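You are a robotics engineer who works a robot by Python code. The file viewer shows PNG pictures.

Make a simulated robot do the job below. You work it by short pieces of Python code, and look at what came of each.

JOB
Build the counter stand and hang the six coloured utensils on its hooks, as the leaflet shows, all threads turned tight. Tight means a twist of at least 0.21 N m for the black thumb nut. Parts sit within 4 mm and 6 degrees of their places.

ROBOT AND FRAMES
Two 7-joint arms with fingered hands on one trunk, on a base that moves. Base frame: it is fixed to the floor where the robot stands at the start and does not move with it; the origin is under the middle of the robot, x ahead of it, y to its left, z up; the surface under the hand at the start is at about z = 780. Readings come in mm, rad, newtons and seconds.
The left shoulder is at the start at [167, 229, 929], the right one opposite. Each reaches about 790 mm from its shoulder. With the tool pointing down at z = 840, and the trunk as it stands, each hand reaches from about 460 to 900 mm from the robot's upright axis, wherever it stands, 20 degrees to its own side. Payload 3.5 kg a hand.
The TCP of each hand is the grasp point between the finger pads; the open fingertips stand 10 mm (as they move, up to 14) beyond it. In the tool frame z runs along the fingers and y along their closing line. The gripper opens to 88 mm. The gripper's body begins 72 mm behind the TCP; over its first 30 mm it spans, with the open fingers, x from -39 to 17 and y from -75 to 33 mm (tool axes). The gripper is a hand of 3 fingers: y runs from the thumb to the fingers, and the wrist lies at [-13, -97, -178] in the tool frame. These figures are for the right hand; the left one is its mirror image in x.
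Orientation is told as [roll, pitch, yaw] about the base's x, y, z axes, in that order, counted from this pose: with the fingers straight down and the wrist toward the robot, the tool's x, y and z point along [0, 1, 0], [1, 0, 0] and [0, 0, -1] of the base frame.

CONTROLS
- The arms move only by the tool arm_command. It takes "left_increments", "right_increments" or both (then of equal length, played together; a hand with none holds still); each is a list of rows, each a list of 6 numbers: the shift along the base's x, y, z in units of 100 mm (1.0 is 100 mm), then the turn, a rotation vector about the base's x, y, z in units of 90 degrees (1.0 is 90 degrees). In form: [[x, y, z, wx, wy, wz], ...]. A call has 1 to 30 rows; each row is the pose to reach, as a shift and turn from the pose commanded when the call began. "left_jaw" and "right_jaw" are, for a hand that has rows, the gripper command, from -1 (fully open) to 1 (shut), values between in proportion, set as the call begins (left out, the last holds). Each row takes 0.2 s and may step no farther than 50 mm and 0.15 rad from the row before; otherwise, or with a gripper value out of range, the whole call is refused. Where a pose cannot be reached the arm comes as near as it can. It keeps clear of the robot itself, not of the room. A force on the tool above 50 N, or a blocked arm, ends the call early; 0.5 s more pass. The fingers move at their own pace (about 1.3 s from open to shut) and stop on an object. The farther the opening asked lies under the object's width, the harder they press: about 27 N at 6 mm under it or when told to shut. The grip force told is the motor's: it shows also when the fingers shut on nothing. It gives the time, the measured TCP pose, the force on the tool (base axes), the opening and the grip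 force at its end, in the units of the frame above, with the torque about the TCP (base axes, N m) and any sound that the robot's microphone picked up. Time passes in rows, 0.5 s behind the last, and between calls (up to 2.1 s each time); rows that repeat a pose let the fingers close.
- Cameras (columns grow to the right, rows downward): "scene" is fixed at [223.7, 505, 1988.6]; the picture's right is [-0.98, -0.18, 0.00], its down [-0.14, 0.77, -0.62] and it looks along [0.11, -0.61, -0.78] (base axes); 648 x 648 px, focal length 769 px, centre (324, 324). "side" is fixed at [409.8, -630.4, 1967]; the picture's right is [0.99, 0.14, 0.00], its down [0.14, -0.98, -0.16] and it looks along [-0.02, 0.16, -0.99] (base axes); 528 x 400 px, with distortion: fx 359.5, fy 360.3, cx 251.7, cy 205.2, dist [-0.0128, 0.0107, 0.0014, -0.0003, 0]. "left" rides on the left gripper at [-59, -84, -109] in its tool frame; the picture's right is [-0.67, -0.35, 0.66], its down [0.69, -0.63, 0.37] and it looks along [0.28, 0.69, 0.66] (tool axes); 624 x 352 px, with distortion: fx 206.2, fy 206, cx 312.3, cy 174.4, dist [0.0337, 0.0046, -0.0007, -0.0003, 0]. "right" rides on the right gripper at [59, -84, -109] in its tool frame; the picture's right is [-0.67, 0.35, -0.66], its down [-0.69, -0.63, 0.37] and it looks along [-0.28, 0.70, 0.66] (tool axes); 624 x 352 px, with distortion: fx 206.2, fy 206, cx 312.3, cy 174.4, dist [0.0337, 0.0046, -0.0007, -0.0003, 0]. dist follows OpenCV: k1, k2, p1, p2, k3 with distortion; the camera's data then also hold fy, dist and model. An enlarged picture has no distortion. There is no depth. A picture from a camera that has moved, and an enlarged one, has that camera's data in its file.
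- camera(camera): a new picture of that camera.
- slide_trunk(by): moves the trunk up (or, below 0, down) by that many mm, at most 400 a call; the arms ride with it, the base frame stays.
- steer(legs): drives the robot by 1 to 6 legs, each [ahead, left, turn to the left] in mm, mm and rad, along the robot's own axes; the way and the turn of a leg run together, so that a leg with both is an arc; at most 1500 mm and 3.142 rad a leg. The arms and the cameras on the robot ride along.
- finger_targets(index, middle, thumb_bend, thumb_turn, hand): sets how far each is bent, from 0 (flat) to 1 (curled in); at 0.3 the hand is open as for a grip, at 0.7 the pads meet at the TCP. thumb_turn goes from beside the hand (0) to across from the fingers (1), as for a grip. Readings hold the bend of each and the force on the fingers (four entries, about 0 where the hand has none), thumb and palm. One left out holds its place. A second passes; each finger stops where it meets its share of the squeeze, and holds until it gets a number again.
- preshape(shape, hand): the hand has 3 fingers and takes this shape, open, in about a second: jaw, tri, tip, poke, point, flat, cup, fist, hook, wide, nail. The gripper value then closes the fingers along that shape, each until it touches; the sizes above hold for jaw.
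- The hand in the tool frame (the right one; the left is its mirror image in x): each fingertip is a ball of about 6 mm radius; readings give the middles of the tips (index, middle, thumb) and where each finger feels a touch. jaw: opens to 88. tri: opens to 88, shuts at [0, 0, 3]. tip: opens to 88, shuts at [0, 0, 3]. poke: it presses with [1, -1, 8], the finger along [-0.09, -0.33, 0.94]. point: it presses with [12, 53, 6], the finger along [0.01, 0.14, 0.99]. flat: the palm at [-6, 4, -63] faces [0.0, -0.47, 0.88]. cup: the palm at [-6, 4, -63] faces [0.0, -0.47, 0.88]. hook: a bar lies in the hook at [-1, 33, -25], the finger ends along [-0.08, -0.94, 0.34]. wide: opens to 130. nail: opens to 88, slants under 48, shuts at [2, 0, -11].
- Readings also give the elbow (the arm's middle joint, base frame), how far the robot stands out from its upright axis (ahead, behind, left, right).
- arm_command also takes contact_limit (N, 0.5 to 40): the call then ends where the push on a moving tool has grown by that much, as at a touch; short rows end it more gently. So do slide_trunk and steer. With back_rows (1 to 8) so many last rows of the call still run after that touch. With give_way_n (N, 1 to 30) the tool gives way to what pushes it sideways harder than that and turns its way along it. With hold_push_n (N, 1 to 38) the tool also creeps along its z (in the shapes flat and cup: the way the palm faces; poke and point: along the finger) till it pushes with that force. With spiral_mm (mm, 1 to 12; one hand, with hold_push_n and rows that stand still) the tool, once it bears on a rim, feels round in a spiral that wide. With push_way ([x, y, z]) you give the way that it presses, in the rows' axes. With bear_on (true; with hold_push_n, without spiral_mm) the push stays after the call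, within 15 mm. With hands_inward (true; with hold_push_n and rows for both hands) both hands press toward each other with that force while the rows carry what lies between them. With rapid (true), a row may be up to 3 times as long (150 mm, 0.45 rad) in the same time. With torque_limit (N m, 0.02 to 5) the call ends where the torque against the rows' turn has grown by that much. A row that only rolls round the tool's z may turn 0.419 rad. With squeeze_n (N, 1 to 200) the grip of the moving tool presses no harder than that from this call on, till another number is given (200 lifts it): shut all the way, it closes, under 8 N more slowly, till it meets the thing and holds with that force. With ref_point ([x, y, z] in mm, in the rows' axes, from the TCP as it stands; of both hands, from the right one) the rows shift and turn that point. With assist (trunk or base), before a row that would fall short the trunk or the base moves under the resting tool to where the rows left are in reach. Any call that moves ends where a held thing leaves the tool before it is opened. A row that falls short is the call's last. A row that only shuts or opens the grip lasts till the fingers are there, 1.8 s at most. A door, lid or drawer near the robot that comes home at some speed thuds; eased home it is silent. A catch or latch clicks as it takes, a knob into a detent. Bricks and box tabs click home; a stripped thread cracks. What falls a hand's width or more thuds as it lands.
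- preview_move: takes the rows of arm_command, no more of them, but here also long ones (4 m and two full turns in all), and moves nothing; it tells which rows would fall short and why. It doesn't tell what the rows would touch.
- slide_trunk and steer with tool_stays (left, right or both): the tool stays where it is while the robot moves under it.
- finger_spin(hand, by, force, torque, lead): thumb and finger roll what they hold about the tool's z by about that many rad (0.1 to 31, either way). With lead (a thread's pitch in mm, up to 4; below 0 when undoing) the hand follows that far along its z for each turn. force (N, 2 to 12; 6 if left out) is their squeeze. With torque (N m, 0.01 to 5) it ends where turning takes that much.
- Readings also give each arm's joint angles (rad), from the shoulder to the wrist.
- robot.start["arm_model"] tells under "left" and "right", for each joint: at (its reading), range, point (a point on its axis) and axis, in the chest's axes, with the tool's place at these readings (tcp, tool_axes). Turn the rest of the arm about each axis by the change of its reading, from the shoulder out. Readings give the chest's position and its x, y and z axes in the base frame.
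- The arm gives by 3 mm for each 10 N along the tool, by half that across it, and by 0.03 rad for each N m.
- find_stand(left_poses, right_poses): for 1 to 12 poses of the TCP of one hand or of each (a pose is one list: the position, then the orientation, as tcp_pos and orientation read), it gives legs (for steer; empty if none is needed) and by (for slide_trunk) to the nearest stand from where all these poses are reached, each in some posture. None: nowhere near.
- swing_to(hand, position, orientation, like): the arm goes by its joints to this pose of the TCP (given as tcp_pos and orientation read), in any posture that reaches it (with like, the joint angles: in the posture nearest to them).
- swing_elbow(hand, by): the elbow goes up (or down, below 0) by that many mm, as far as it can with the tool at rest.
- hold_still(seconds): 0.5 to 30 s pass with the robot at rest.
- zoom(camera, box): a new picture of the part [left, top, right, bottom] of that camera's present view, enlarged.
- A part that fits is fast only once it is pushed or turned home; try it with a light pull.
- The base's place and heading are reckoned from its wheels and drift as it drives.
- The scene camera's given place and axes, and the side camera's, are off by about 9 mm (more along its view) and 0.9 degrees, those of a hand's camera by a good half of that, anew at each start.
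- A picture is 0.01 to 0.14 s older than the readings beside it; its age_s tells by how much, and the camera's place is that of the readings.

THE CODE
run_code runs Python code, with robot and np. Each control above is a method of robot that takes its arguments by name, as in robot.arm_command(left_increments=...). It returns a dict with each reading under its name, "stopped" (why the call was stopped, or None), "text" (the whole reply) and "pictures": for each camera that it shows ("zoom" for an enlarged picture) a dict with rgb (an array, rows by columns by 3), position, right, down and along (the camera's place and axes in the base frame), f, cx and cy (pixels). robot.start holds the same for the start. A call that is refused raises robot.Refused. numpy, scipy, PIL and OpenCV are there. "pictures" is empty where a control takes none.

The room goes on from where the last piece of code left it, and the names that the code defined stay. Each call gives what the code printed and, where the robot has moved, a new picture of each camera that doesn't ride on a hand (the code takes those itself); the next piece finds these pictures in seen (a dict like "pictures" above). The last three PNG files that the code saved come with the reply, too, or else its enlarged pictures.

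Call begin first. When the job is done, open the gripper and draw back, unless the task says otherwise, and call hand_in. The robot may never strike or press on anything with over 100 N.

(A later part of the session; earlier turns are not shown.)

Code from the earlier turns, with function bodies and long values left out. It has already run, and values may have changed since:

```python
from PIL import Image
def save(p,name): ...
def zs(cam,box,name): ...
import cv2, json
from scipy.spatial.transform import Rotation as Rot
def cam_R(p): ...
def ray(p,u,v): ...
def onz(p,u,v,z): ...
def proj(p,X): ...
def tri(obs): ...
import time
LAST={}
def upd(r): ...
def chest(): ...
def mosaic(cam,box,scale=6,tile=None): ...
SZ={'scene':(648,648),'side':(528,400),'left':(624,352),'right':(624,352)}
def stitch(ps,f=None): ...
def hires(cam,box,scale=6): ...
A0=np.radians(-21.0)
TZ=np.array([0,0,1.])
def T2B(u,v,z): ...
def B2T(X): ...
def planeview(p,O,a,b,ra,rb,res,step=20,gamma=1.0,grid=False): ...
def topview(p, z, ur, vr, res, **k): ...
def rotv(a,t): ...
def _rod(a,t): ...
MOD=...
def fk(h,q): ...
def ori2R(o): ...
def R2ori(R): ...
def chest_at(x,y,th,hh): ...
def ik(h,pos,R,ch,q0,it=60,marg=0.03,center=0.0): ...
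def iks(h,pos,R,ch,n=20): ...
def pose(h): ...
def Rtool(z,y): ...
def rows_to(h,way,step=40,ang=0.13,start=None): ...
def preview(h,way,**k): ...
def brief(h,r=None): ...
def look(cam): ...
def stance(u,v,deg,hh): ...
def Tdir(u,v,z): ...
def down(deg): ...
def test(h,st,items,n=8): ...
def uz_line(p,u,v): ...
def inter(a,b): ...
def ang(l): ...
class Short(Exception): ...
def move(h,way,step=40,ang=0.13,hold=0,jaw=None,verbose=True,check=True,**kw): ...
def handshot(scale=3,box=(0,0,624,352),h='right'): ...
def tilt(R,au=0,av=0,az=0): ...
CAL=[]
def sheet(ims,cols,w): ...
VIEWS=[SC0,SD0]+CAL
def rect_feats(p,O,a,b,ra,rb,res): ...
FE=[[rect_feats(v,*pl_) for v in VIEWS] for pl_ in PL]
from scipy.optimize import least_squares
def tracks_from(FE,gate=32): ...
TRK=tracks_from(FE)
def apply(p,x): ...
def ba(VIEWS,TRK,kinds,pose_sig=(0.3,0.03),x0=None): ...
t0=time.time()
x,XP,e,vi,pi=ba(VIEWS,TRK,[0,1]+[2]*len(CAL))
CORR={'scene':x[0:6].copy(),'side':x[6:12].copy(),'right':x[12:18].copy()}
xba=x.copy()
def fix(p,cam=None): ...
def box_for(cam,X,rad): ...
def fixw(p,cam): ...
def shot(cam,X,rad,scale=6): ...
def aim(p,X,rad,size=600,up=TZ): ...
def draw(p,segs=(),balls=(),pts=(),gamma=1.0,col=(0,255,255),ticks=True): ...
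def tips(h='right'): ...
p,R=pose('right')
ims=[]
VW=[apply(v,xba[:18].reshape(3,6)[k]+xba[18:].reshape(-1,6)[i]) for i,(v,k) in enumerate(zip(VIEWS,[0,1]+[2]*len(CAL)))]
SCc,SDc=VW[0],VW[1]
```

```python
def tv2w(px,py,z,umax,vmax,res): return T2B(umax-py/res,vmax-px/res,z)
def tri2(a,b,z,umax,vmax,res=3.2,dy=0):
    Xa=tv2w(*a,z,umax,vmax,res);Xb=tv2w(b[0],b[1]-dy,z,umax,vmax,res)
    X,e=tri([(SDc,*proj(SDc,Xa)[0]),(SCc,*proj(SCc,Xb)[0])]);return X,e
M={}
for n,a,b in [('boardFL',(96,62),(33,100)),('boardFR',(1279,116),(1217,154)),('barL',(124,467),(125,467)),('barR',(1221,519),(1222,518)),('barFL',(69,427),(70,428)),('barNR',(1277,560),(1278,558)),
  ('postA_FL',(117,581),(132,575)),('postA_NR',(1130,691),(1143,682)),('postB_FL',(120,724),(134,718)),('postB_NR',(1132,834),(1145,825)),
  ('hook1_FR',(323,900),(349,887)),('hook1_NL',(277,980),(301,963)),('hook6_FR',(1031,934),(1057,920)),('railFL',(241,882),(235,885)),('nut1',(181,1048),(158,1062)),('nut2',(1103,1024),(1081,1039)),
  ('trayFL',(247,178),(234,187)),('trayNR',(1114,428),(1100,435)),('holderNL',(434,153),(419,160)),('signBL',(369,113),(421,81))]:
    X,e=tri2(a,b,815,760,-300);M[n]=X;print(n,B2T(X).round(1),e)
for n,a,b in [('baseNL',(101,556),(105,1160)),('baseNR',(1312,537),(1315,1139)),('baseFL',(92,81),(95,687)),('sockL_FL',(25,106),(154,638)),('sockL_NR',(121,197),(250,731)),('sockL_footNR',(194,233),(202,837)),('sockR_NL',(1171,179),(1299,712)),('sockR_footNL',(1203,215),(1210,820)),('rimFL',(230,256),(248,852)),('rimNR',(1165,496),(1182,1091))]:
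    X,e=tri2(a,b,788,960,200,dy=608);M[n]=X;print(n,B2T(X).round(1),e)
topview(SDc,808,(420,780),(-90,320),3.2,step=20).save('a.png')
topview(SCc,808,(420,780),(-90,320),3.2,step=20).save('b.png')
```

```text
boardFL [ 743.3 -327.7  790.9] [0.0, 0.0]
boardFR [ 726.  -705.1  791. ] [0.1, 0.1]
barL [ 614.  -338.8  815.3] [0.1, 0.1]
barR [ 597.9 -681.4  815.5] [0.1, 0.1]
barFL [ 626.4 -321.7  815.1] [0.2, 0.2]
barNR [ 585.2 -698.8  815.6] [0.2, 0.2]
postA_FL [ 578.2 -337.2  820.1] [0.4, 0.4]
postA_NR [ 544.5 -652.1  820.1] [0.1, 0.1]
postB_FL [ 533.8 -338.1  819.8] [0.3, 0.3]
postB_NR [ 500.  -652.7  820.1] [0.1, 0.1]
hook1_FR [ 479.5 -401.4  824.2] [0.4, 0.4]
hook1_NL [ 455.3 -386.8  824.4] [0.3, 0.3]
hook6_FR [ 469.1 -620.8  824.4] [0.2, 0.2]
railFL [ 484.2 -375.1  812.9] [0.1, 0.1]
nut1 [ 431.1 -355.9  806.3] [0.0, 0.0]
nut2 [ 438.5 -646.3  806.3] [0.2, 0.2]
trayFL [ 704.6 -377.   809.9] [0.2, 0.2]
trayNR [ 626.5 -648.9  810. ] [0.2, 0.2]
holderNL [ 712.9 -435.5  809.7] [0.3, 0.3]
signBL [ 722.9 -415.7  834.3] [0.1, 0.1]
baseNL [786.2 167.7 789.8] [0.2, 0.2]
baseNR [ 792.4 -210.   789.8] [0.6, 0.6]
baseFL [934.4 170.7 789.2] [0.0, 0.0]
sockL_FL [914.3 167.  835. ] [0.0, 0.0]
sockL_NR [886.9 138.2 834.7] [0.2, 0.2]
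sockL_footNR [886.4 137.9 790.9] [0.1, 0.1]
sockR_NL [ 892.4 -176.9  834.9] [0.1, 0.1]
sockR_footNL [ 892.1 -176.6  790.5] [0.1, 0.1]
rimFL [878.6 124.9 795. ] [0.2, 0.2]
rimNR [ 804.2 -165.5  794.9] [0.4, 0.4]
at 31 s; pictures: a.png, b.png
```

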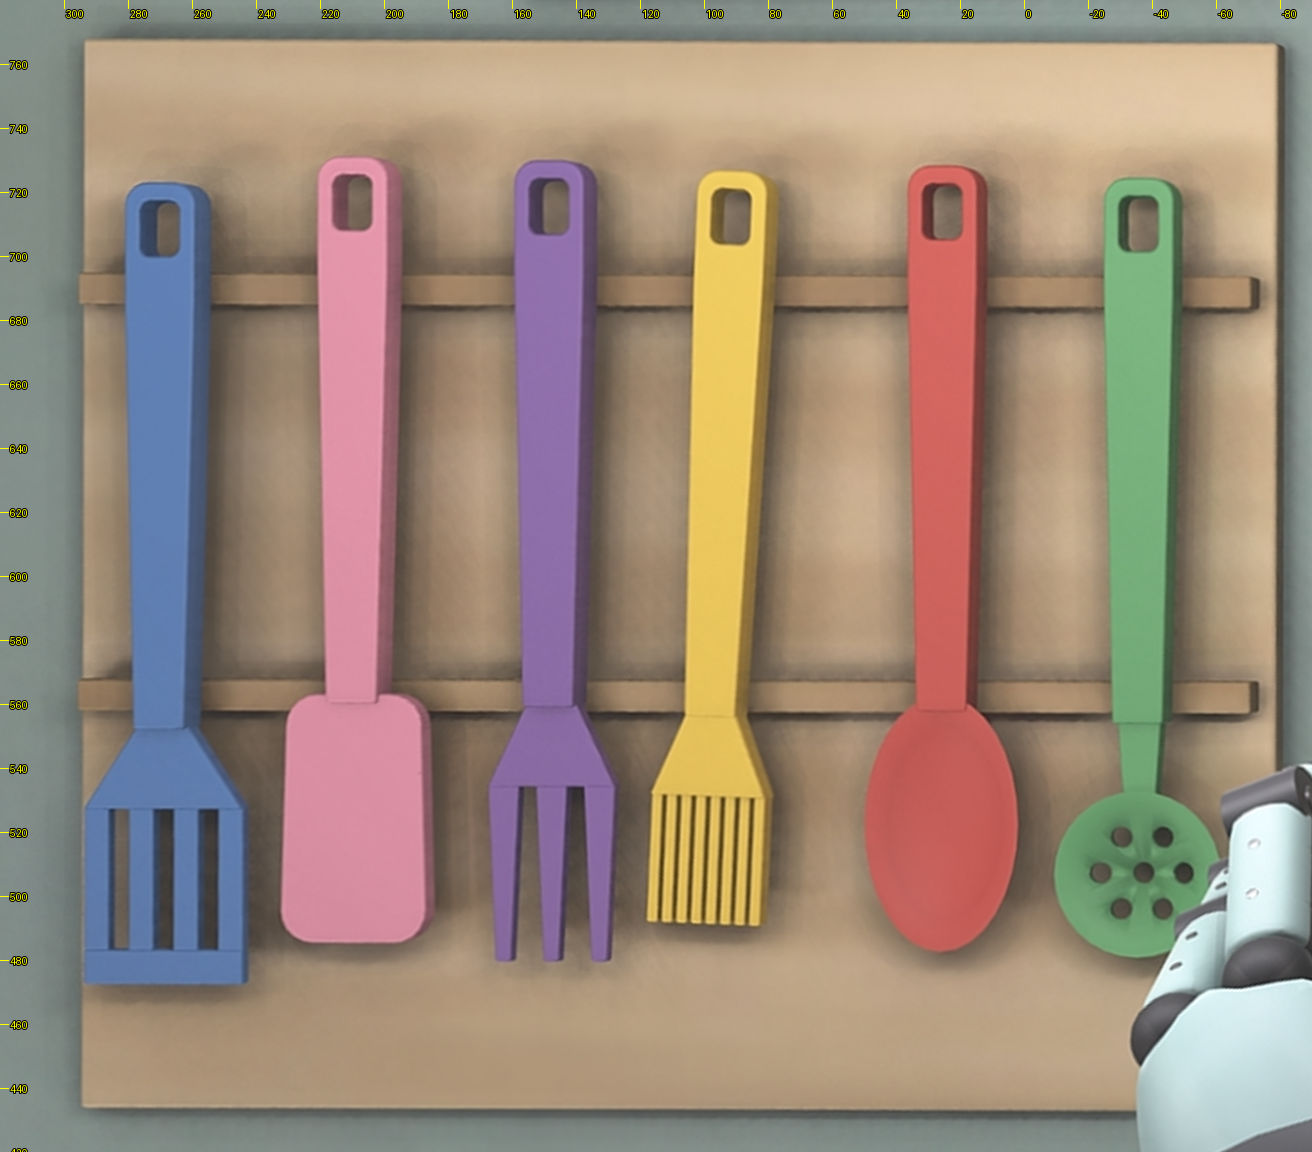

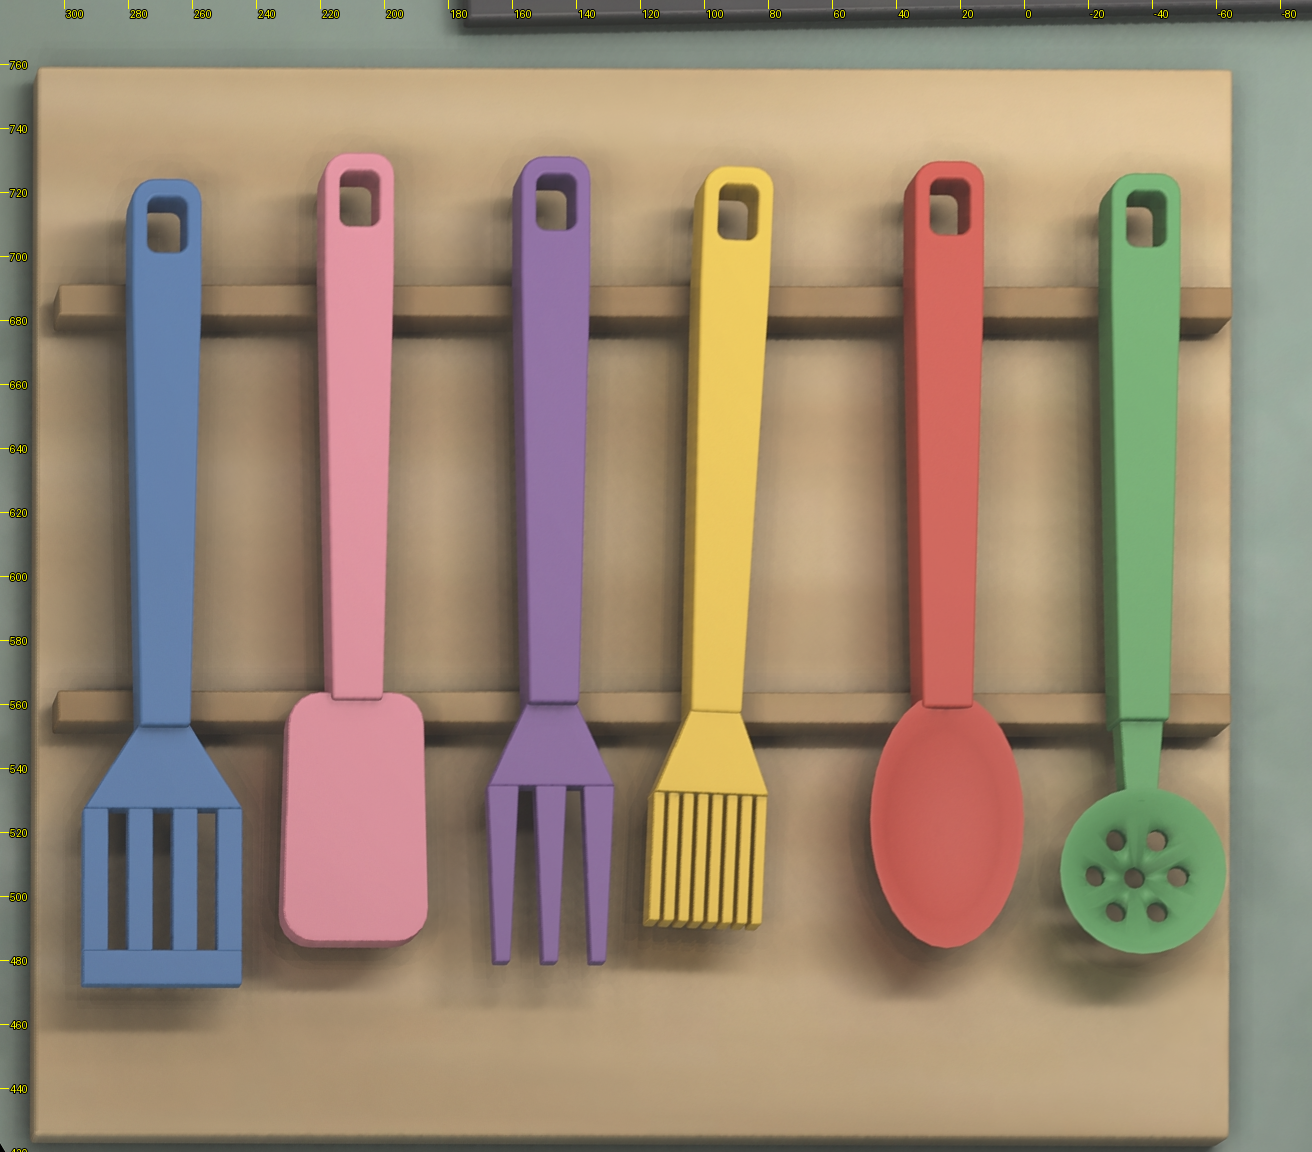

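```python
class Frame:
    def __init__(s,O,R): s.O=np.array(O,float);s.R=np.array(R,float)
    def __call__(s,a,b,c): return s.O+s.R@np.array([a,b,c],float)
    def inv(s,X): return (np.array(X,float)-s.O)@s.R
    @property
    def u(s): return s.R[:,0]
    @property
    def v(s): return s.R[:,1]
def tframe(u,v,deg): return Frame(T2B(u,v,0),rotv(TZ,A0+np.radians(deg)))
TF=tframe(0,0,0)
PB=tframe(605.95,-510.1,-2.69); ST=tframe(903.6,-19.05,0.97)
for n,X in M.items(): print(n,(ST if n[:4] in('base','sock','rimF','rimN') else PB).inv(X).round(1))
def iks2(h,pos,R,ch,seeds):
    m=MOD[h];out=[]
    for q0 in seeds:
        q,e=ik(h,pos,R,ch,q0)
        if e<2e-3: out.append((min((q-m['rng'][:,0]).min(),(m['rng'][:,1]-q).min()),q,ch[0]+fk(h,q)[2][3]@ch[1]))
    out.sort(key=lambda x:-x[0]);return out
SEEDS=[np.array(s) for s in([1.3,2.2,-1.2,1.7,2,-1,0.3],[1.4,1.4,-1,1.6,1.6,-1.4,1.2],[1.0,1.8,-1,1.2,1,-1,1.7],[0.3,2.0,-0.5,1.5,1.5,-0.8,0],[1.2,1.2,-0.6,1,1.5,-1.5,0],[0,1.5,-0.3,1.6,0.5,-0.6,1.0],[1.8,1.8,-1.2,0.8,2.2,-1.5,-0.5],[0.8,1.0,-0.5,1.5,0,-1,2.3])]
def test(st,items):
    ch=stance(*st);s=''
    for name,p,R in items:
        o=iks2('right',p,R,ch,SEEDS); s+=' %s:%s'%(name,'%.2f'%o[0][0] if o else '--')
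    print(st,s)
Rdn=lambda F,s=1:Rtool(-TZ,s*F.u)
Rh=Rtool(ST.u,ST.v)
items=[('tray',PB(60,125,806),Rdn(PB)),('trayput',ST(-62,0,806),Rdn(ST)),('postA',PB(-45,0,813),Rdn(PB)),('postB',PB(-89,0,813),Rdn(PB)),('inL',ST(0,171.5,1000),Rh),('inL2',ST(0,171.5,950),Rh),('inR',ST(0,-171.5,1000),Rh),('bar',PB(0,0,812),Rdn(PB)),('barput',ST(0,0,1155),Rdn(ST)),('nut1',PB(-182,146,803),down(60)),('nutR',ST(0,-171.5,1150),Rdn(ST))]
for st in [(90,-100,45,150),(90,-150,45,150),(90,-100,45,100),(90,-150,60,150),(90,-100,35,150),(90,-50,35,150)]: test(st,items)
```

```text
boardFL [128.6 188.6 790.9]
boardFR [ 129.1 -189.2  791. ]
barL [ -0.  171.5 815.3]
barR [  -0.  -171.5  815.5]
barFL [ 11.6 189.2 815.1]
barNR [ -11.9 -189.5  815.6]
postA_FL [-35.8 171.4 820.1]
postA_NR [ -54.7 -144.7  820.1]
postB_FL [-80.1 168.4 819.8]
postB_NR [ -99.1 -147.4  820.1]
hook1_FR [-131.4  102.6  824.2]
hook1_NL [-156.3  116.1  824.4]
hook6_FR [-131.5 -117.   824.4]
railFL [-127.9  129.1  812.9]
nut1 [-181.8  145.8  806.3]
nut2 [-160.8 -143.9  806.3]
trayFL [ 92.3 137.6 809.9]
trayNR [  27.  -137.7  810. ]
holderNL [103.3  79.6 809.7]
signBL [112.4  99.8 834.3]
baseNL [-114.3  188.7  789.8]
baseNR [-114.4 -189.1  789.8]
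baseFL [ 34.  189.2 789.2]
sockL_FL [ 13.9 185.8 835. ]
sockL_NR [-14.1 157.5 834.7]
sockL_footNR [-14.5 157.2 790.9]
sockR_NL [ -13.9 -157.7  834.9]
sockR_footNL [ -14.2 -157.3  790.5]
rimFL [-22.6 144.3 795. ]
rimNR [-101.9 -144.7  794.9]
(90, -100, 45, 150)  tray:0.22 trayput:1.05 postA:0.05 postB:0.04 inL:1.13 inL2:1.20 inR:0.85 bar:0.18 barput:0.77 nut1:0.10 nutR:0.94
(90, -150, 45, 150)  tray:0.28 trayput:1.16 postA:0.22 postB:0.18 inL:1.19 inL2:1.11 inR:0.82 bar:0.17 barput:0.54 nut1:-- nutR:0.98
(90, -100, 45, 100)  tray:0.06 trayput:0.88 postA:0.09 postB:0.12 inL:0.96 inL2:0.99 inR:0.59 bar:0.06 barput:0.68 nut1:0.08 nutR:0.87
(90, -150, 60, 150)  tray:0.06 trayput:0.94 postA:0.07 postB:0.13 inL:1.01 inL2:1.07 inR:0.39 bar:0.07 barput:0.95 nut1:0.08 nutR:0.54
(90, -100, 35, 150)  tray:0.38 trayput:1.24 postA:0.13 postB:0.14 inL:1.11 inL2:1.03 inR:0.91 bar:0.23 barput:-- nut1:0.05 nutR:0.82
(90, -50, 35, 150)  tray:0.36 trayput:1.14 postA:0.11 postB:0.10 inL:1.20 inL2:1.22 inR:0.96 bar:0.21 barput:0.57 nut1:0.19 nutR:0.83
at 31 s; pictures: none, as the robot has not moved
```

```python
def jawcmd(gap): return float(np.clip(1-2*gap/88,-1,1))
def grip(gap=None,h='right',jaw=None,n=1,verbose=True,**kw):
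    r=upd(robot.arm_command(**{h+'_increments':[[0,0,0,0,0,0]]*n,h+'_jaw':jawcmd(gap) if jaw is None else jaw},**kw))
    if verbose: print('gap',r[h+'_finger_gap'],'grip',r[h+'_grip_force'],'tips',r[h+'_fingertips'],'ff',r[h+'_finger forces'],'F',r[h+'_wrist_force'],r['stopped'])
    return r
move('right',[(T2B(690,-330,1050),Rh)],hold=1)
ims=[]
for g in(78,32,12):
    grip(g);p,R=pose('right');q=shot('side',p-R[:,2]*40,95)
    I=planeview(q,p,R[:,1],R[:,2],(-90,70),(20,-130),3.7,step=10,grid=True); ims.append(I)
sheet(ims,3,592).save('a.png')
```

```text
right stop: None T [ 691.6 -329.8 1047.3] F [0.4, -0.2, -0.3] M [-0.02, -0.02, 0.01] gap 87.8 grip 0.1 q [ 1.01  2.06 -1.42  1.74 -1.69 -0.84  2.38] elbT [ 266. -453. 1209.]
gap 80.3 grip 15.6 tips [[5.2, 43.5, 4.2], [-8.7, 43.9, 4.3], [0.1, -40.1, 4.2]] ff [0.0, 0.1, 0.1, 0.0, 0.0, 0.1] F [0.2, 0.1, -0.6] None
gap 29.9 grip 0.0 tips [[5.4, 20.3, 2.9], [-9.2, 21.5, 3.0], [0.3, -20.5, 2.7]] ff [0.0, 0.0, 0.0, 0.0, 0.0, 0.0] F [0.9, -0.5, -0.2] None
gap 10.4 grip 0.1 tips [[5.0, 10.9, 3.7], [-9.8, 10.8, 2.0], [-0.2, -11.1, 1.9]] ff [0.0, 0.0, 0.1, 0.1, 0.0, 0.0] F [0.8, 0.5, 0.0] None
at 39 s; pictures: scene, side, a.png
```

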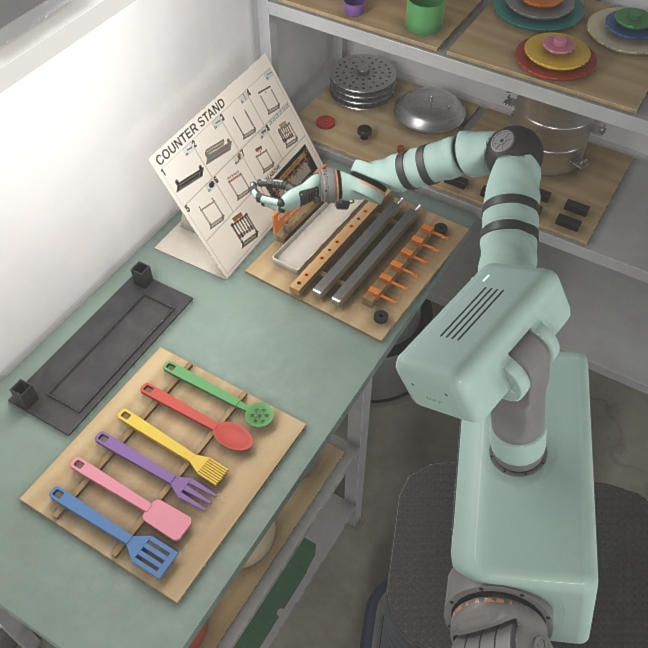

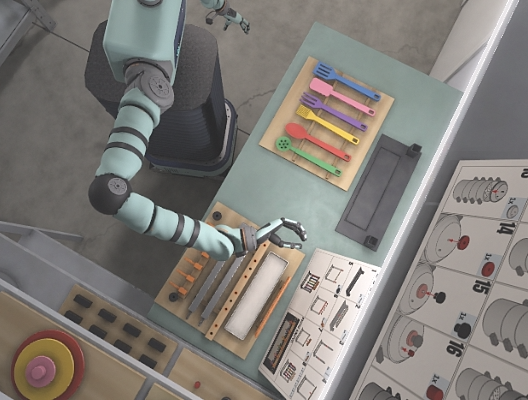

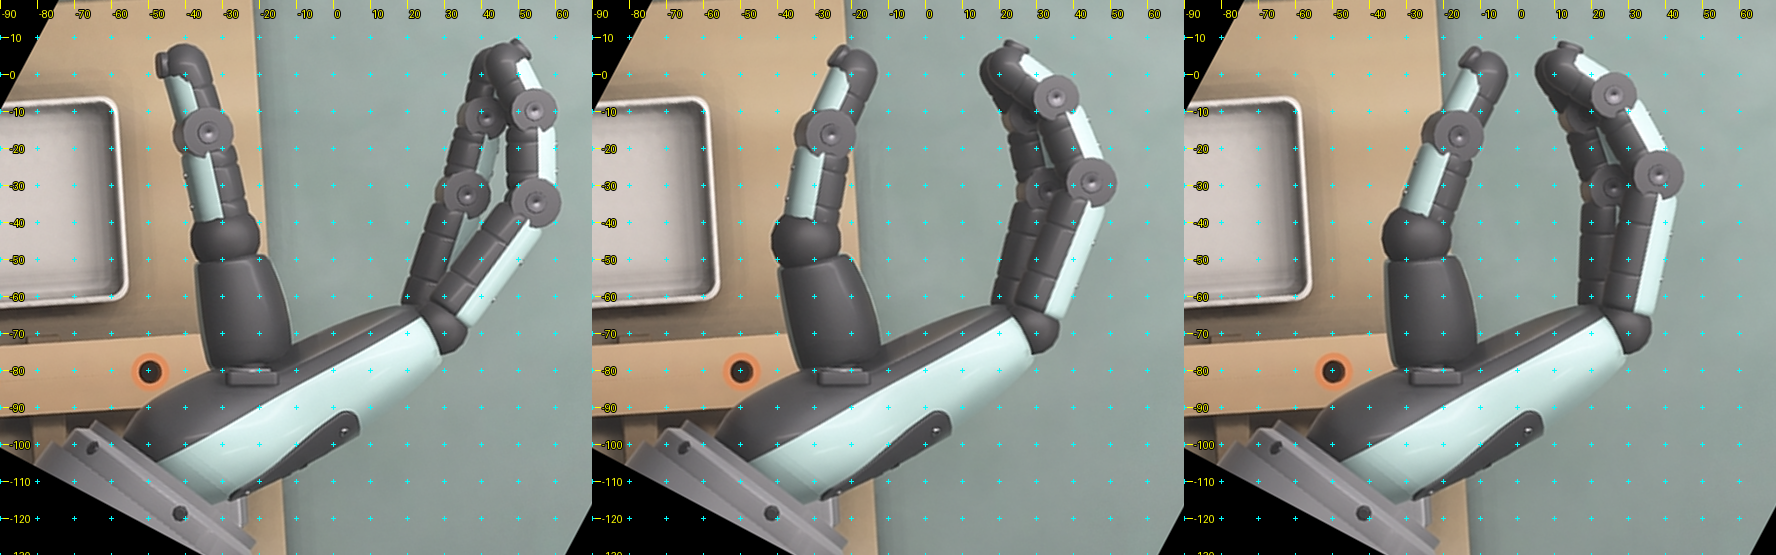

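```python
from scipy.ndimage import map_coordinates, gaussian_filter1d
def box_edges(lo,hi,which='all'):
    lo=np.array(lo,float);hi=np.array(hi,float);E=[];I=np.eye(3)
    for ax in range(3):
        a,b=[k for k in range(3) if k!=ax]
        for sa in(0,1):
            for sb in(0,1):
                p=lo.copy();p[a]=(lo,hi)[sa][a];p[b]=(lo,hi)[sb][b];q=p.copy();q[ax]=hi[ax]
                n1=I[a]*(2*sa-1);n2=I[b]*(2*sb-1)
                if which=='top' and not(p[2]==hi[2] and q[2]==hi[2]): continue
                if which=='nobottom' and (p[2]==lo[2] and q[2]==lo[2]): continue
                E.append((p,q,n1,n2))
    return E
def circ_edges(c,r,n=16,ax=(0,1),nrm=(0,0,1)):
    c=np.array(c,float);I=np.eye(3);t=np.linspace(0,2*np.pi,n+1);r=r*(1+1/np.cos(np.pi/n))/2
    P=c+r*(np.cos(t)[:,None]*I[ax[0]]+np.sin(t)[:,None]*I[ax[1]]);nn=np.array(nrm,float)
    return [(P[i],P[i+1],nn,nn) for i in range(n)]
def sample_edges(E,ds=3.0,trim=1.0):
    P=[];D=[];N1=[];N2=[]
    for p,q,n1,n2 in E:
        L=np.linalg.norm(q-p);d=(q-p)/L
        ts=[L/2] if L<2*trim+ds else np.linspace(trim,L-trim,int((L-2*trim)/ds)+1)
        for t in ts: P.append(p+d*t);D.append(d);N1.append(n1);N2.append(n2)
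    return tuple(np.array(a) for a in(P,D,N1,N2))
def moved(F,x,c):
    """x: shift and turn (deg) along the frame's own axes, about local point c"""
    Rr=Rot.from_rotvec(x[3:],degrees=True).as_matrix();c=np.array(c,float)
    return Frame(F.O+F.R@(c+x[:3]-Rr@c),F.R@Rr)
def _prep(p):
    if 'fl' not in p: p['fl']=cv2.GaussianBlur((p['rgb'].astype(np.float32)/255)**0.6,(0,0),0.8); p['ok']=cv2.erode((p['rgb'].sum(2)>0).astype(np.uint8),np.ones((5,5),np.uint8))
def edge_meas(p,F,S,rng_mm,thr=0.004):
    _prep(p);P,D,N1,N2=S;X=F.O+P@F.R.T;Dw=D@F.R.T;V=p['position']-X;dist=np.linalg.norm(V,axis=1);V=V/dist[:,None]
    vis=(((N1@F.R.T)*V).sum(1)>0.05)|(((N2@F.R.T)*V).sum(1)>0.05)
    vis&=(-V@p['along'])>0.2
    Nw=np.cross(Dw,V);s=np.linalg.norm(Nw,axis=1);vis&=s>0.2;Nw/=np.maximum(s,1e-6)[:,None]
    H,W=p['rgb'].shape[:2];uv=proj(p,X);vis&=(uv[:,0]>3)&(uv[:,0]<W-4)&(uv[:,1]>3)&(uv[:,1]<H-4)
    if p.get('occl') is not None: vis&=~p['occl'](p,X)
    idx=np.where(vis)[0]
    if len(idx)==0: return idx,None,None,None,None
    k=41;off=np.linspace(-rng_mm,rng_mm,k);prof=0;ok=1
    for al in(-0.7,0,0.7):
        Q=X[idx,None]+off[None,:,None]*Nw[idx,None]+al*Dw[idx,None]
        u=proj(p,Q.reshape(-1,3)).astype(np.float32).reshape(len(idx),k,2)
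        prof=prof+cv2.remap(p['fl'],u[...,0],u[...,1],cv2.INTER_LINEAR)/3
        ok=ok&cv2.remap(p['ok'],u[...,0],u[...,1],cv2.INTER_NEAREST)
    g=np.linalg.norm(gaussian_filter1d(prof,1.0,axis=1,order=1),axis=2)/(off[1]-off[0])*ok
    pk=(g[:,1:-1]>g[:,:-2])&(g[:,1:-1]>=g[:,2:])
    sc=np.sqrt(g[:,1:-1])*pk*np.exp(-0.5*(off[1:-1]/(0.7*rng_mm))**2)
    j=sc.argmax(1)+1;r=np.arange(len(idx));a,b,c=g[r,j-1],g[r,j],g[r,j+1]
    d=off[j]+(off[1]-off[0])*0.5*(a-c)/np.minimum(a-2*b+c,-1e-9)
    good=(sc.max(1)>0)&(b>thr)&(ok.min(1)>0)
    return idx[good],(X[idx]+d[:,None]*Nw[idx])[good],Nw[idx][good],d[good],b[good]
def fit(F,E,views,sig=(5,5,5,3,3,3),sched=(4,3,2,1.5,1,1),c=(0,0,0),ds=3.0,verbose=True,name=''):
    S=sample_edges(E,ds);x=np.zeros(6);sig=np.maximum(np.array(sig,float),1e-4)
    for rg in sched:
        Fx=moved(F,x,c);ms=[edge_meas(p,Fx,S,rg) for p in views];ms=[m for m in ms if len(m[0])]
        if not ms: print('no edges');return F
        idx=np.concatenate([m[0] for m in ms]);Y=np.concatenate([m[1] for m in ms]);N=np.concatenate([m[2] for m in ms]);g=np.concatenate([m[4] for m in ms])
        w0=np.minimum(g/0.04,1)
        def rs(x):
            Fx=moved(F,x,c);return (((Fx.O+S[0][idx]@Fx.R.T)-Y)*N).sum(1)
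        for it in range(6):
            r=rs(x);J=np.stack([(rs(x+np.eye(6)[k]*1e-3)-r)/1e-3 for k in range(6)],1)
            w=w0/(1+(r/(rg*0.3))**2)**2/0.8**2
            Hh=J.T@(J*w[:,None])+np.diag(1/sig**2);x=x-np.linalg.solve(Hh,J.T@(w*r)+x/sig**2)
    r=rs(x);Fx=moved(F,x,c);Fx.x=x;Fx.sd=np.sqrt(np.diag(np.linalg.inv(Hh)));Fx.n=int((np.abs(r)<0.4).sum());Fx.ntot=len(r)
    if verbose: print(name,'fit x',x.round(2),'sd',Fx.sd.round(2),'inliers',Fx.n,'/',len(r),[len(m[0]) for m in ms])
    return Fx
def segs(F,E,p=None):
    out=[]
    for a,b,n1,n2 in E:
        A,B=F(*a),F(*b)
        if p is not None:
            V=p['position']-(A+B)/2
            if (F.R@n1)@V<=0 and (F.R@n2)@V<=0: continue
            if min((A-p['position'])@p['along'],(B-p['position'])@p['along'])<5: continue
        out.append([A,B])
    return out
def show(p,X,rad,models=(),size=600,gamma=0.7,balls=False,pts=()):
    q=aim(p,X,rad,size);sg=sum([segs(F,E,q) for F,E in models],[])
    return draw(q,segs=sg,gamma=gamma,balls=[(t,6) for t in tips()] if balls else (),pts=pts)
# models (local z as world z for lying things)
HOLES=[-145,-87,-29,29,87,145]
E_bar=box_edges((-11.9,-189.3,-15),(11.9,189.3,0))+sum([circ_edges((0,v,0),4.5) for v in(-171.5,171.5)],[])+sum([circ_edges((0,v,0),3.8)+circ_edges((0,v,0),6.3) for v in HOLES],[])+sum([circ_edges((0,v,0),4.0) for v in(-58,58)],[])
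E_post=box_edges((-9.8,-9.8,2),(9.8,9.8,318))   # local z along the post, 0 at the foot
E_tray=[(np.array(a,float),np.array(b,float),TZ,TZ) for a,b in [((-34.3,-132,0),(-34.3,132,0)),((34.3,-132,0),(34.3,132,0)),((-28,-139.3,0),(28,-139.3,0)),((-28,139.3,0),(28,139.3,0))]]
E_base=box_edges((-114.4,-189.2,785),(34,189.2,790),'top')+sum([box_edges((-14,v-14,790),(14,v+14,835),'nobottom')+box_edges((-11,v-11,790),(11,v+11,835),'top') for v in(-171.5,171.5)],[])
FB=fit(Frame(PB(0,0,815.3),PB.R),E_bar,VW[:6],name='bar')
Rl=np.array([PB.u,np.cross(-PB.v,PB.u),-PB.v]).T
FPA=fit(Frame(PB(-45.2,173.3,810),Rl),E_post,VW[:6],c=(0,0,160),name='postA');FPB=fit(Frame(PB(-89.6,170.4,810),Rl),E_post,VW[:6],c=(0,0,160),name='postB')
FT=fit(Frame(PB(59.6,0,810),PB.R),E_tray,VW[:6],name='tray')
FS=fit(ST,E_base,VW,c=(0,0,800),name='base')
sheet([show(SCc,PB(0,120,810),110,[(FB,E_bar),(FPA,E_post),(FPB,E_post),(FT,E_tray)]),show(SCc,PB(-30,-140,810),90,[(FB,E_bar),(FPA,E_post),(FPB,E_post),(FT,E_tray)]),show(VW[6],ST(0,-171,815),45,[(FS,E_base)],gamma=0.5)],3,600).save('a.png')
```

```text
bar fit x [-0.02 -0.14  0.09  0.03  0.28  0.04] sd [0.03 0.04 0.07 0.03 0.18 0.01] inliers 3577 / 3698 [672, 524, 625, 564, 654, 659]
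postA fit x [ 0.11 -0.7  -0.36 -0.15 -0.01  0.23] sd [0.04 0.13 0.14 0.07 0.02 0.17] inliers 1510 / 1751 [351, 222, 336, 208, 339, 295]
postB fit x [ 0.06 -0.73  0.01 -0.13 -0.01  0.19] sd [0.03 0.12 0.16 0.07 0.02 0.18] inliers 1386 / 1662 [351, 327, 305, 327, 222, 130]
tray fit x [ 0.39 -1.36 -1.12  0.25 -1.42  0.16] sd [0.07 0.09 0.14 0.07 0.13 0.04] inliers 1104 / 1251 [214, 214, 188, 214, 207, 214]
base fit x [ 0.36  0.07 -0.3  -0.03 -0.17 -0.01] sd [0.05 0.04 0.06 0.02 0.03 0.02] inliers 2668 / 3294 [566, 567, 147, 66, 197, 42, 230, 401, 544, 534]
at 39 s; pictures: a.png
```

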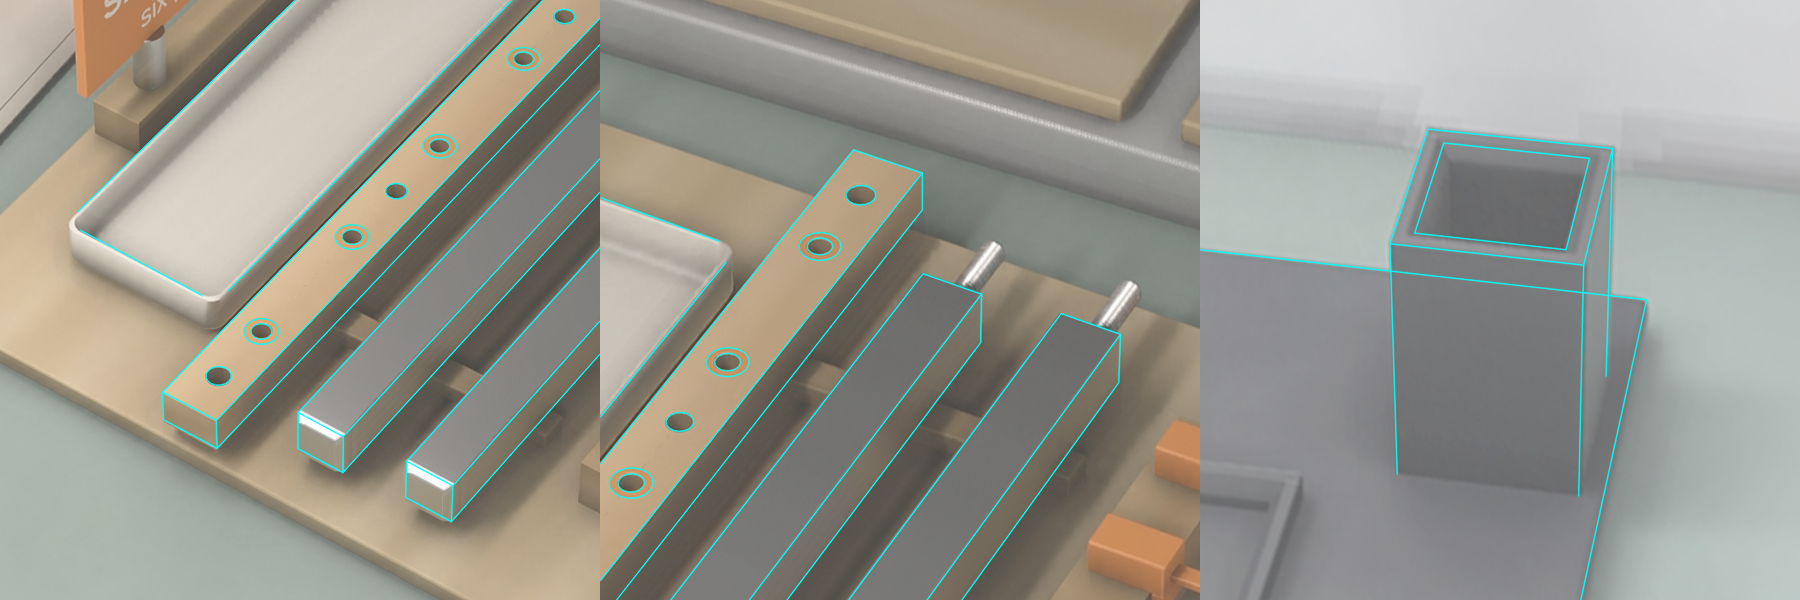

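```python
ST=Frame([FS.O[0],FS.O[1],0],rotv(TZ,Rot.from_matrix(FS.R).as_euler('zyx')[0]))
move('right',[(PB(58,112,1000),Rdn(PB))],hold=1,jaw=jawcmd(5))
r=upd(robot.slide_trunk(by=-75));brief('right');print(r['trunk travel left (down, up)'],r['stands out'])
move('right',[(PB(58,112,840),Rdn(PB))],hold=2)
print(PB.inv(pose('right')[0]),LAST['right_fingertips'])
p,R=pose('right')
sheet([show(shot(c,p,90),p-TZ*15,75,balls=True) for c in('scene','right')],2,600).save('a.png')
```

```text
right stop: None T [ 668.3 -400.8 1000.5] F [1.2, 0.0, 0.5] M [0.02, 0.01, 0.0] gap 5.7 grip 0.1 q [-0.3   2.56 -0.47  1.44  0.    0.48  2.48] elbT [ 324. -328. 1304.]
right stop: None T [ 665.7 -401.3  927.4] F [0.4, -0.3, -1.0] M [-0.02, 0.02, 0.02] gap 5.7 grip 0.0 q [ 0.09  2.56 -0.71  1.57 -0.04  0.48  2.45] elbT [ 326. -326. 1233.]
[-105.0, 349.0] [517.0, 241.0, 458.0, 646.0]
right stop: None T [ 671.7 -399.7  838.3] F [0.1, 0.5, -0.3] M [0.0, -0.01, -0.03] gap 5.7 grip 0.0 q [-0.1   2.42 -0.56  1.61  0.01  0.23  2.48] elbT [ 354. -350. 1195.]
[ 60.47 113.32 838.3 ] [[5.7, 8.3, 3.4], [-9.0, 8.0, 3.6], [0.4, -9.0, 1.7]]
at 46 s; pictures: scene, side, a.png
```

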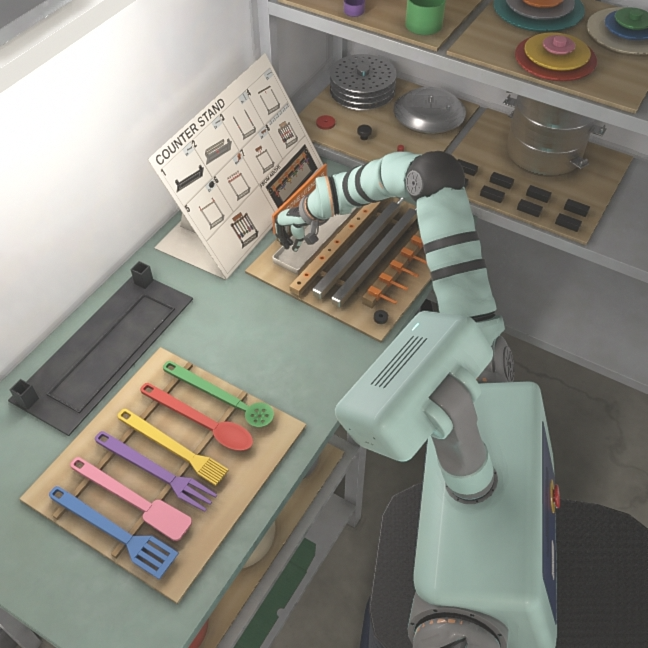

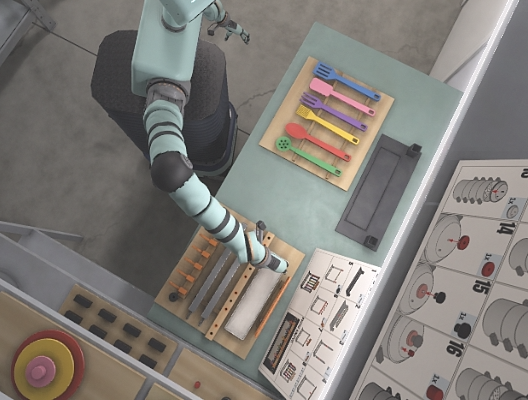

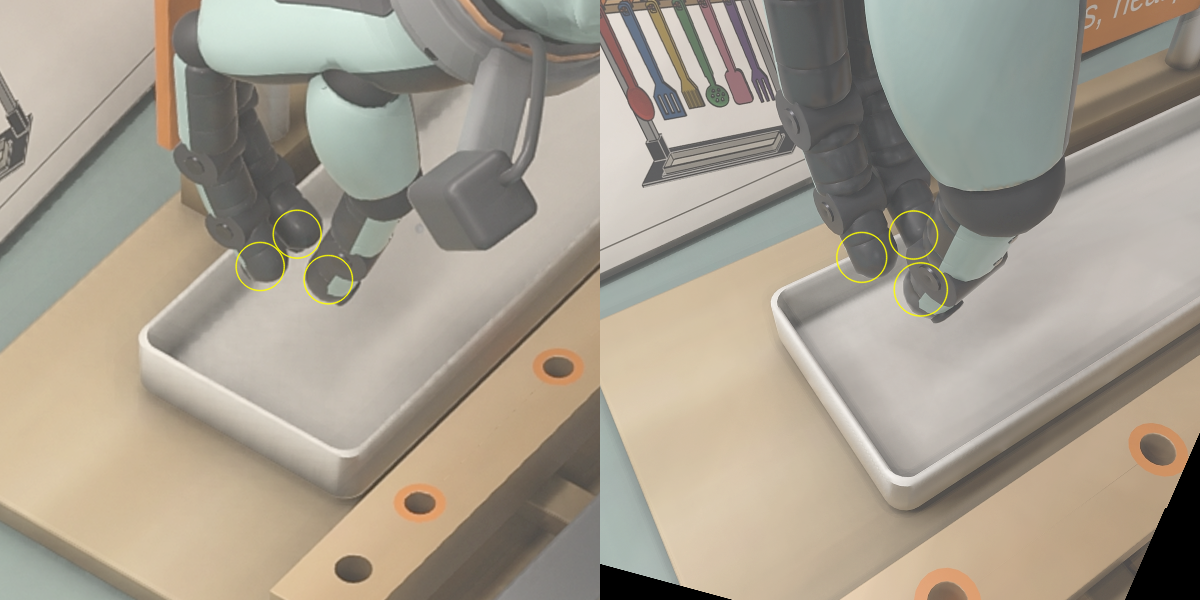

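```python
move('right',[(PB(56,115,807.5),Rdn(PB))],step=10,contact_limit=3)
print(PB.inv(pose('right')[0]))
move('right',[(PB(56,127,807.5),None),(PB(65,257,807.5),None)],step=10,contact_limit=5)
print(PB.inv(pose('right')[0]))
p,R=pose('right')
sheet([show(shot(c,PB(60,150,810),160),PB(60,150,810),150,balls=True) for c in('scene',)],1,800).save('a.png')
```

```text
right stop: None T [ 667.4 -399.8  809.1] F [-0.6, -0.8, 0.7] M [-0.01, 0.02, -0.03] gap 5.7 grip 0.0 q [-0.16  2.35 -0.5   1.62  0.02  0.14  2.48] elbT [ 359. -362. 1180.]
[ 56.2  113.08 809.1 ]
right stop: None T [ 681.9 -254.8  805.3] F [-0.4, -0.7, 0.1] M [0.04, 0.0, 0.01] gap 5.7 grip 0.1 q [-0.35  2.52 -0.1   1.79  1.33 -0.25  1.6 ] elbT [ 388. -307. 1192.]
[ 63.91 258.54 805.3 ]
at 54 s; pictures: scene, side, a.png
```

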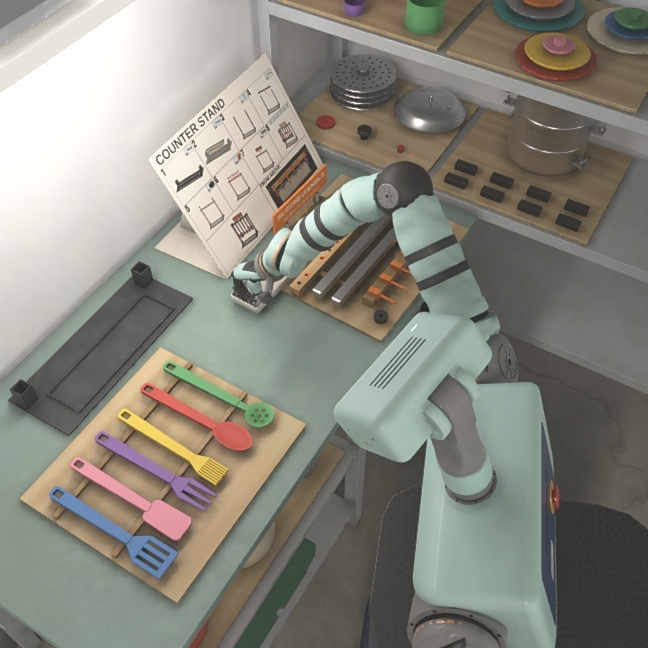

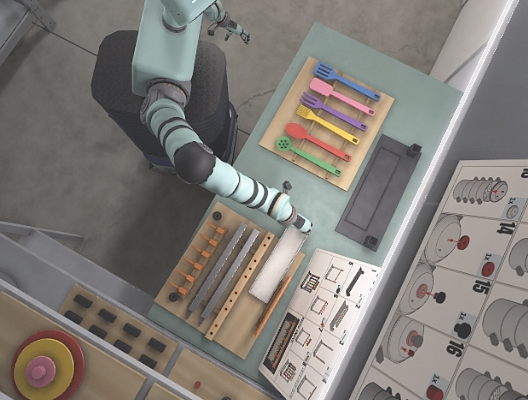

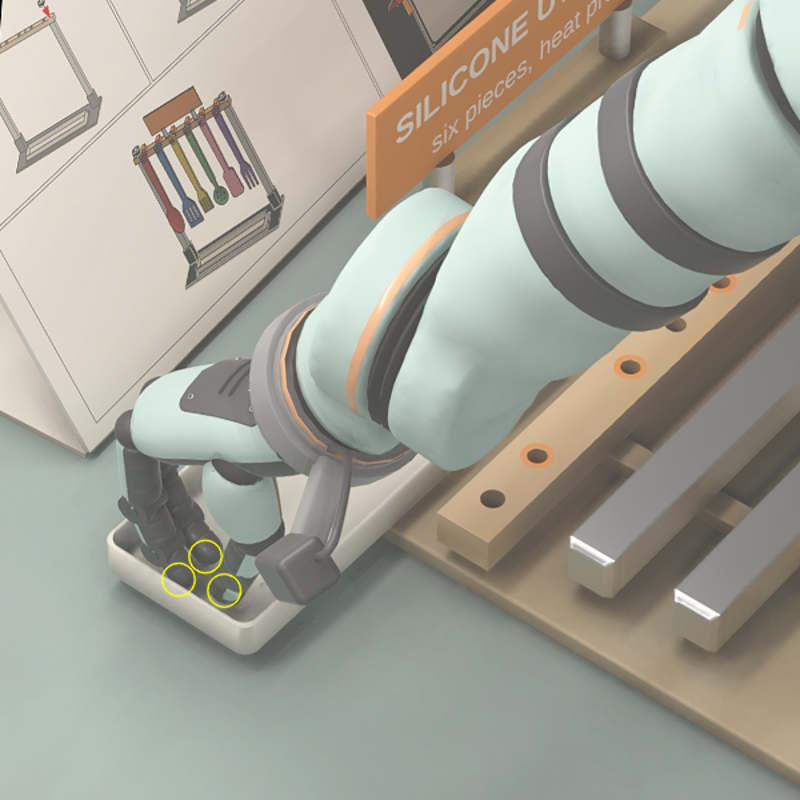

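```python
def rel(d,h='right',rv=None,n=None,step=10,hold=0,jaw=None,verbose=True,**kw):
    d=np.array(d,float);rv=np.zeros(3) if rv is None else np.radians(np.array(rv,float))
    n=n or max(1,int(np.ceil(max(np.linalg.norm(d)/step,np.linalg.norm(rv)/0.1))))
    d=OW['R'].T@d;rv=OW['R'].T@rv
    if 'ref_point' in kw: kw['ref_point']=[float(v) for v in OW['R'].T@np.array(kw['ref_point'])]
    if 'push_way' in kw: kw['push_way']=[float(v) for v in OW['R'].T@np.array(kw['push_way'])]
    rows=[[float(v) for v in np.r_[d*k/n/100,rv*k/n/(np.pi/2)]] for k in range(1,n+1)];rows+=[rows[-1]]*hold
    a={h+'_increments':rows}
    if jaw is not None: a[h+'_jaw']=jaw
    r=upd(robot.arm_command(**a,**kw))
    if verbose: brief(h,r)
    return r
OW=dict(R=np.eye(3),t=np.zeros(3))
rel(-PB.v*6);rel(TZ*60,step=20)
move('right',[(PB(64,130,890),Rdn(PB))],hold=1,jaw=jawcmd(78))
vs=[shot('scene',PB(64,130,810),170),shot('side',PB(64,130,810),170),shot('right',PB(64,150,810),110,4)]
E_tray=[(np.array(a,float),np.array(b,float),TZ,TZ) for a,b in [((-34.6,-132,0),(-34.6,132,0)),((34.6,-132,0),(34.6,132,0)),((-28,-139.3,0),(28,-139.3,0)),((-28,139.3,0),(28,139.3,0))]]
FT=fit(Frame(PB(64,131,809.5),PB.R),E_tray,vs,sig=(5,5,.3,.1,.1,3),sched=(8,6,4,3,2,1.5),name='tray')
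print(PB.inv(FT.O))
topview(vs[1],809.5,(580,760),(-560,-220),3.2,step=20).save('b.png')
sheet([show(v,PB(64,150,810),130,[(FT,E_tray)],balls=True) for v in vs],3,600).save('a.png')
```

```text
right stop: None T [ 681.  -261.9  806. ] F [-0.2, 1.7, 0.2] M [-0.01, -0.02, 0.03] gap 5.7 grip 0.1 q [-0.34  2.5  -0.1   1.78  1.34 -0.25  1.56] elbT [ 382. -310. 1189.]
right stop: None T [ 682.1 -262.4  865.8] F [-0.9, 0.1, 0.4] M [-0.01, -0.01, -0.01] gap 5.7 grip 0.0 q [-0.04  2.38 -0.15  1.79  1.8  -0.51  1.12] elbT [ 351. -352. 1197.]
right stop: None T [ 675.6 -382.9  888.2] F [0.1, 0.8, 0.1] M [0.03, -0.01, 0.02] gap 77.9 grip 0.1 q [ 0.53  2.23 -0.71  1.64  2.17 -0.6   0.51] elbT [ 309. -406. 1171.]
tray fit x [ 2.69  1.97 -0.1   0.01 -0.01 -0.23] sd [0.07 0.11 0.13 0.06 0.09 0.04] inliers 524 / 619 [212, 211, 196]
[ 66.69 132.97 809.4 ]
at 57 s; pictures: scene, side, b.png, a.png
```

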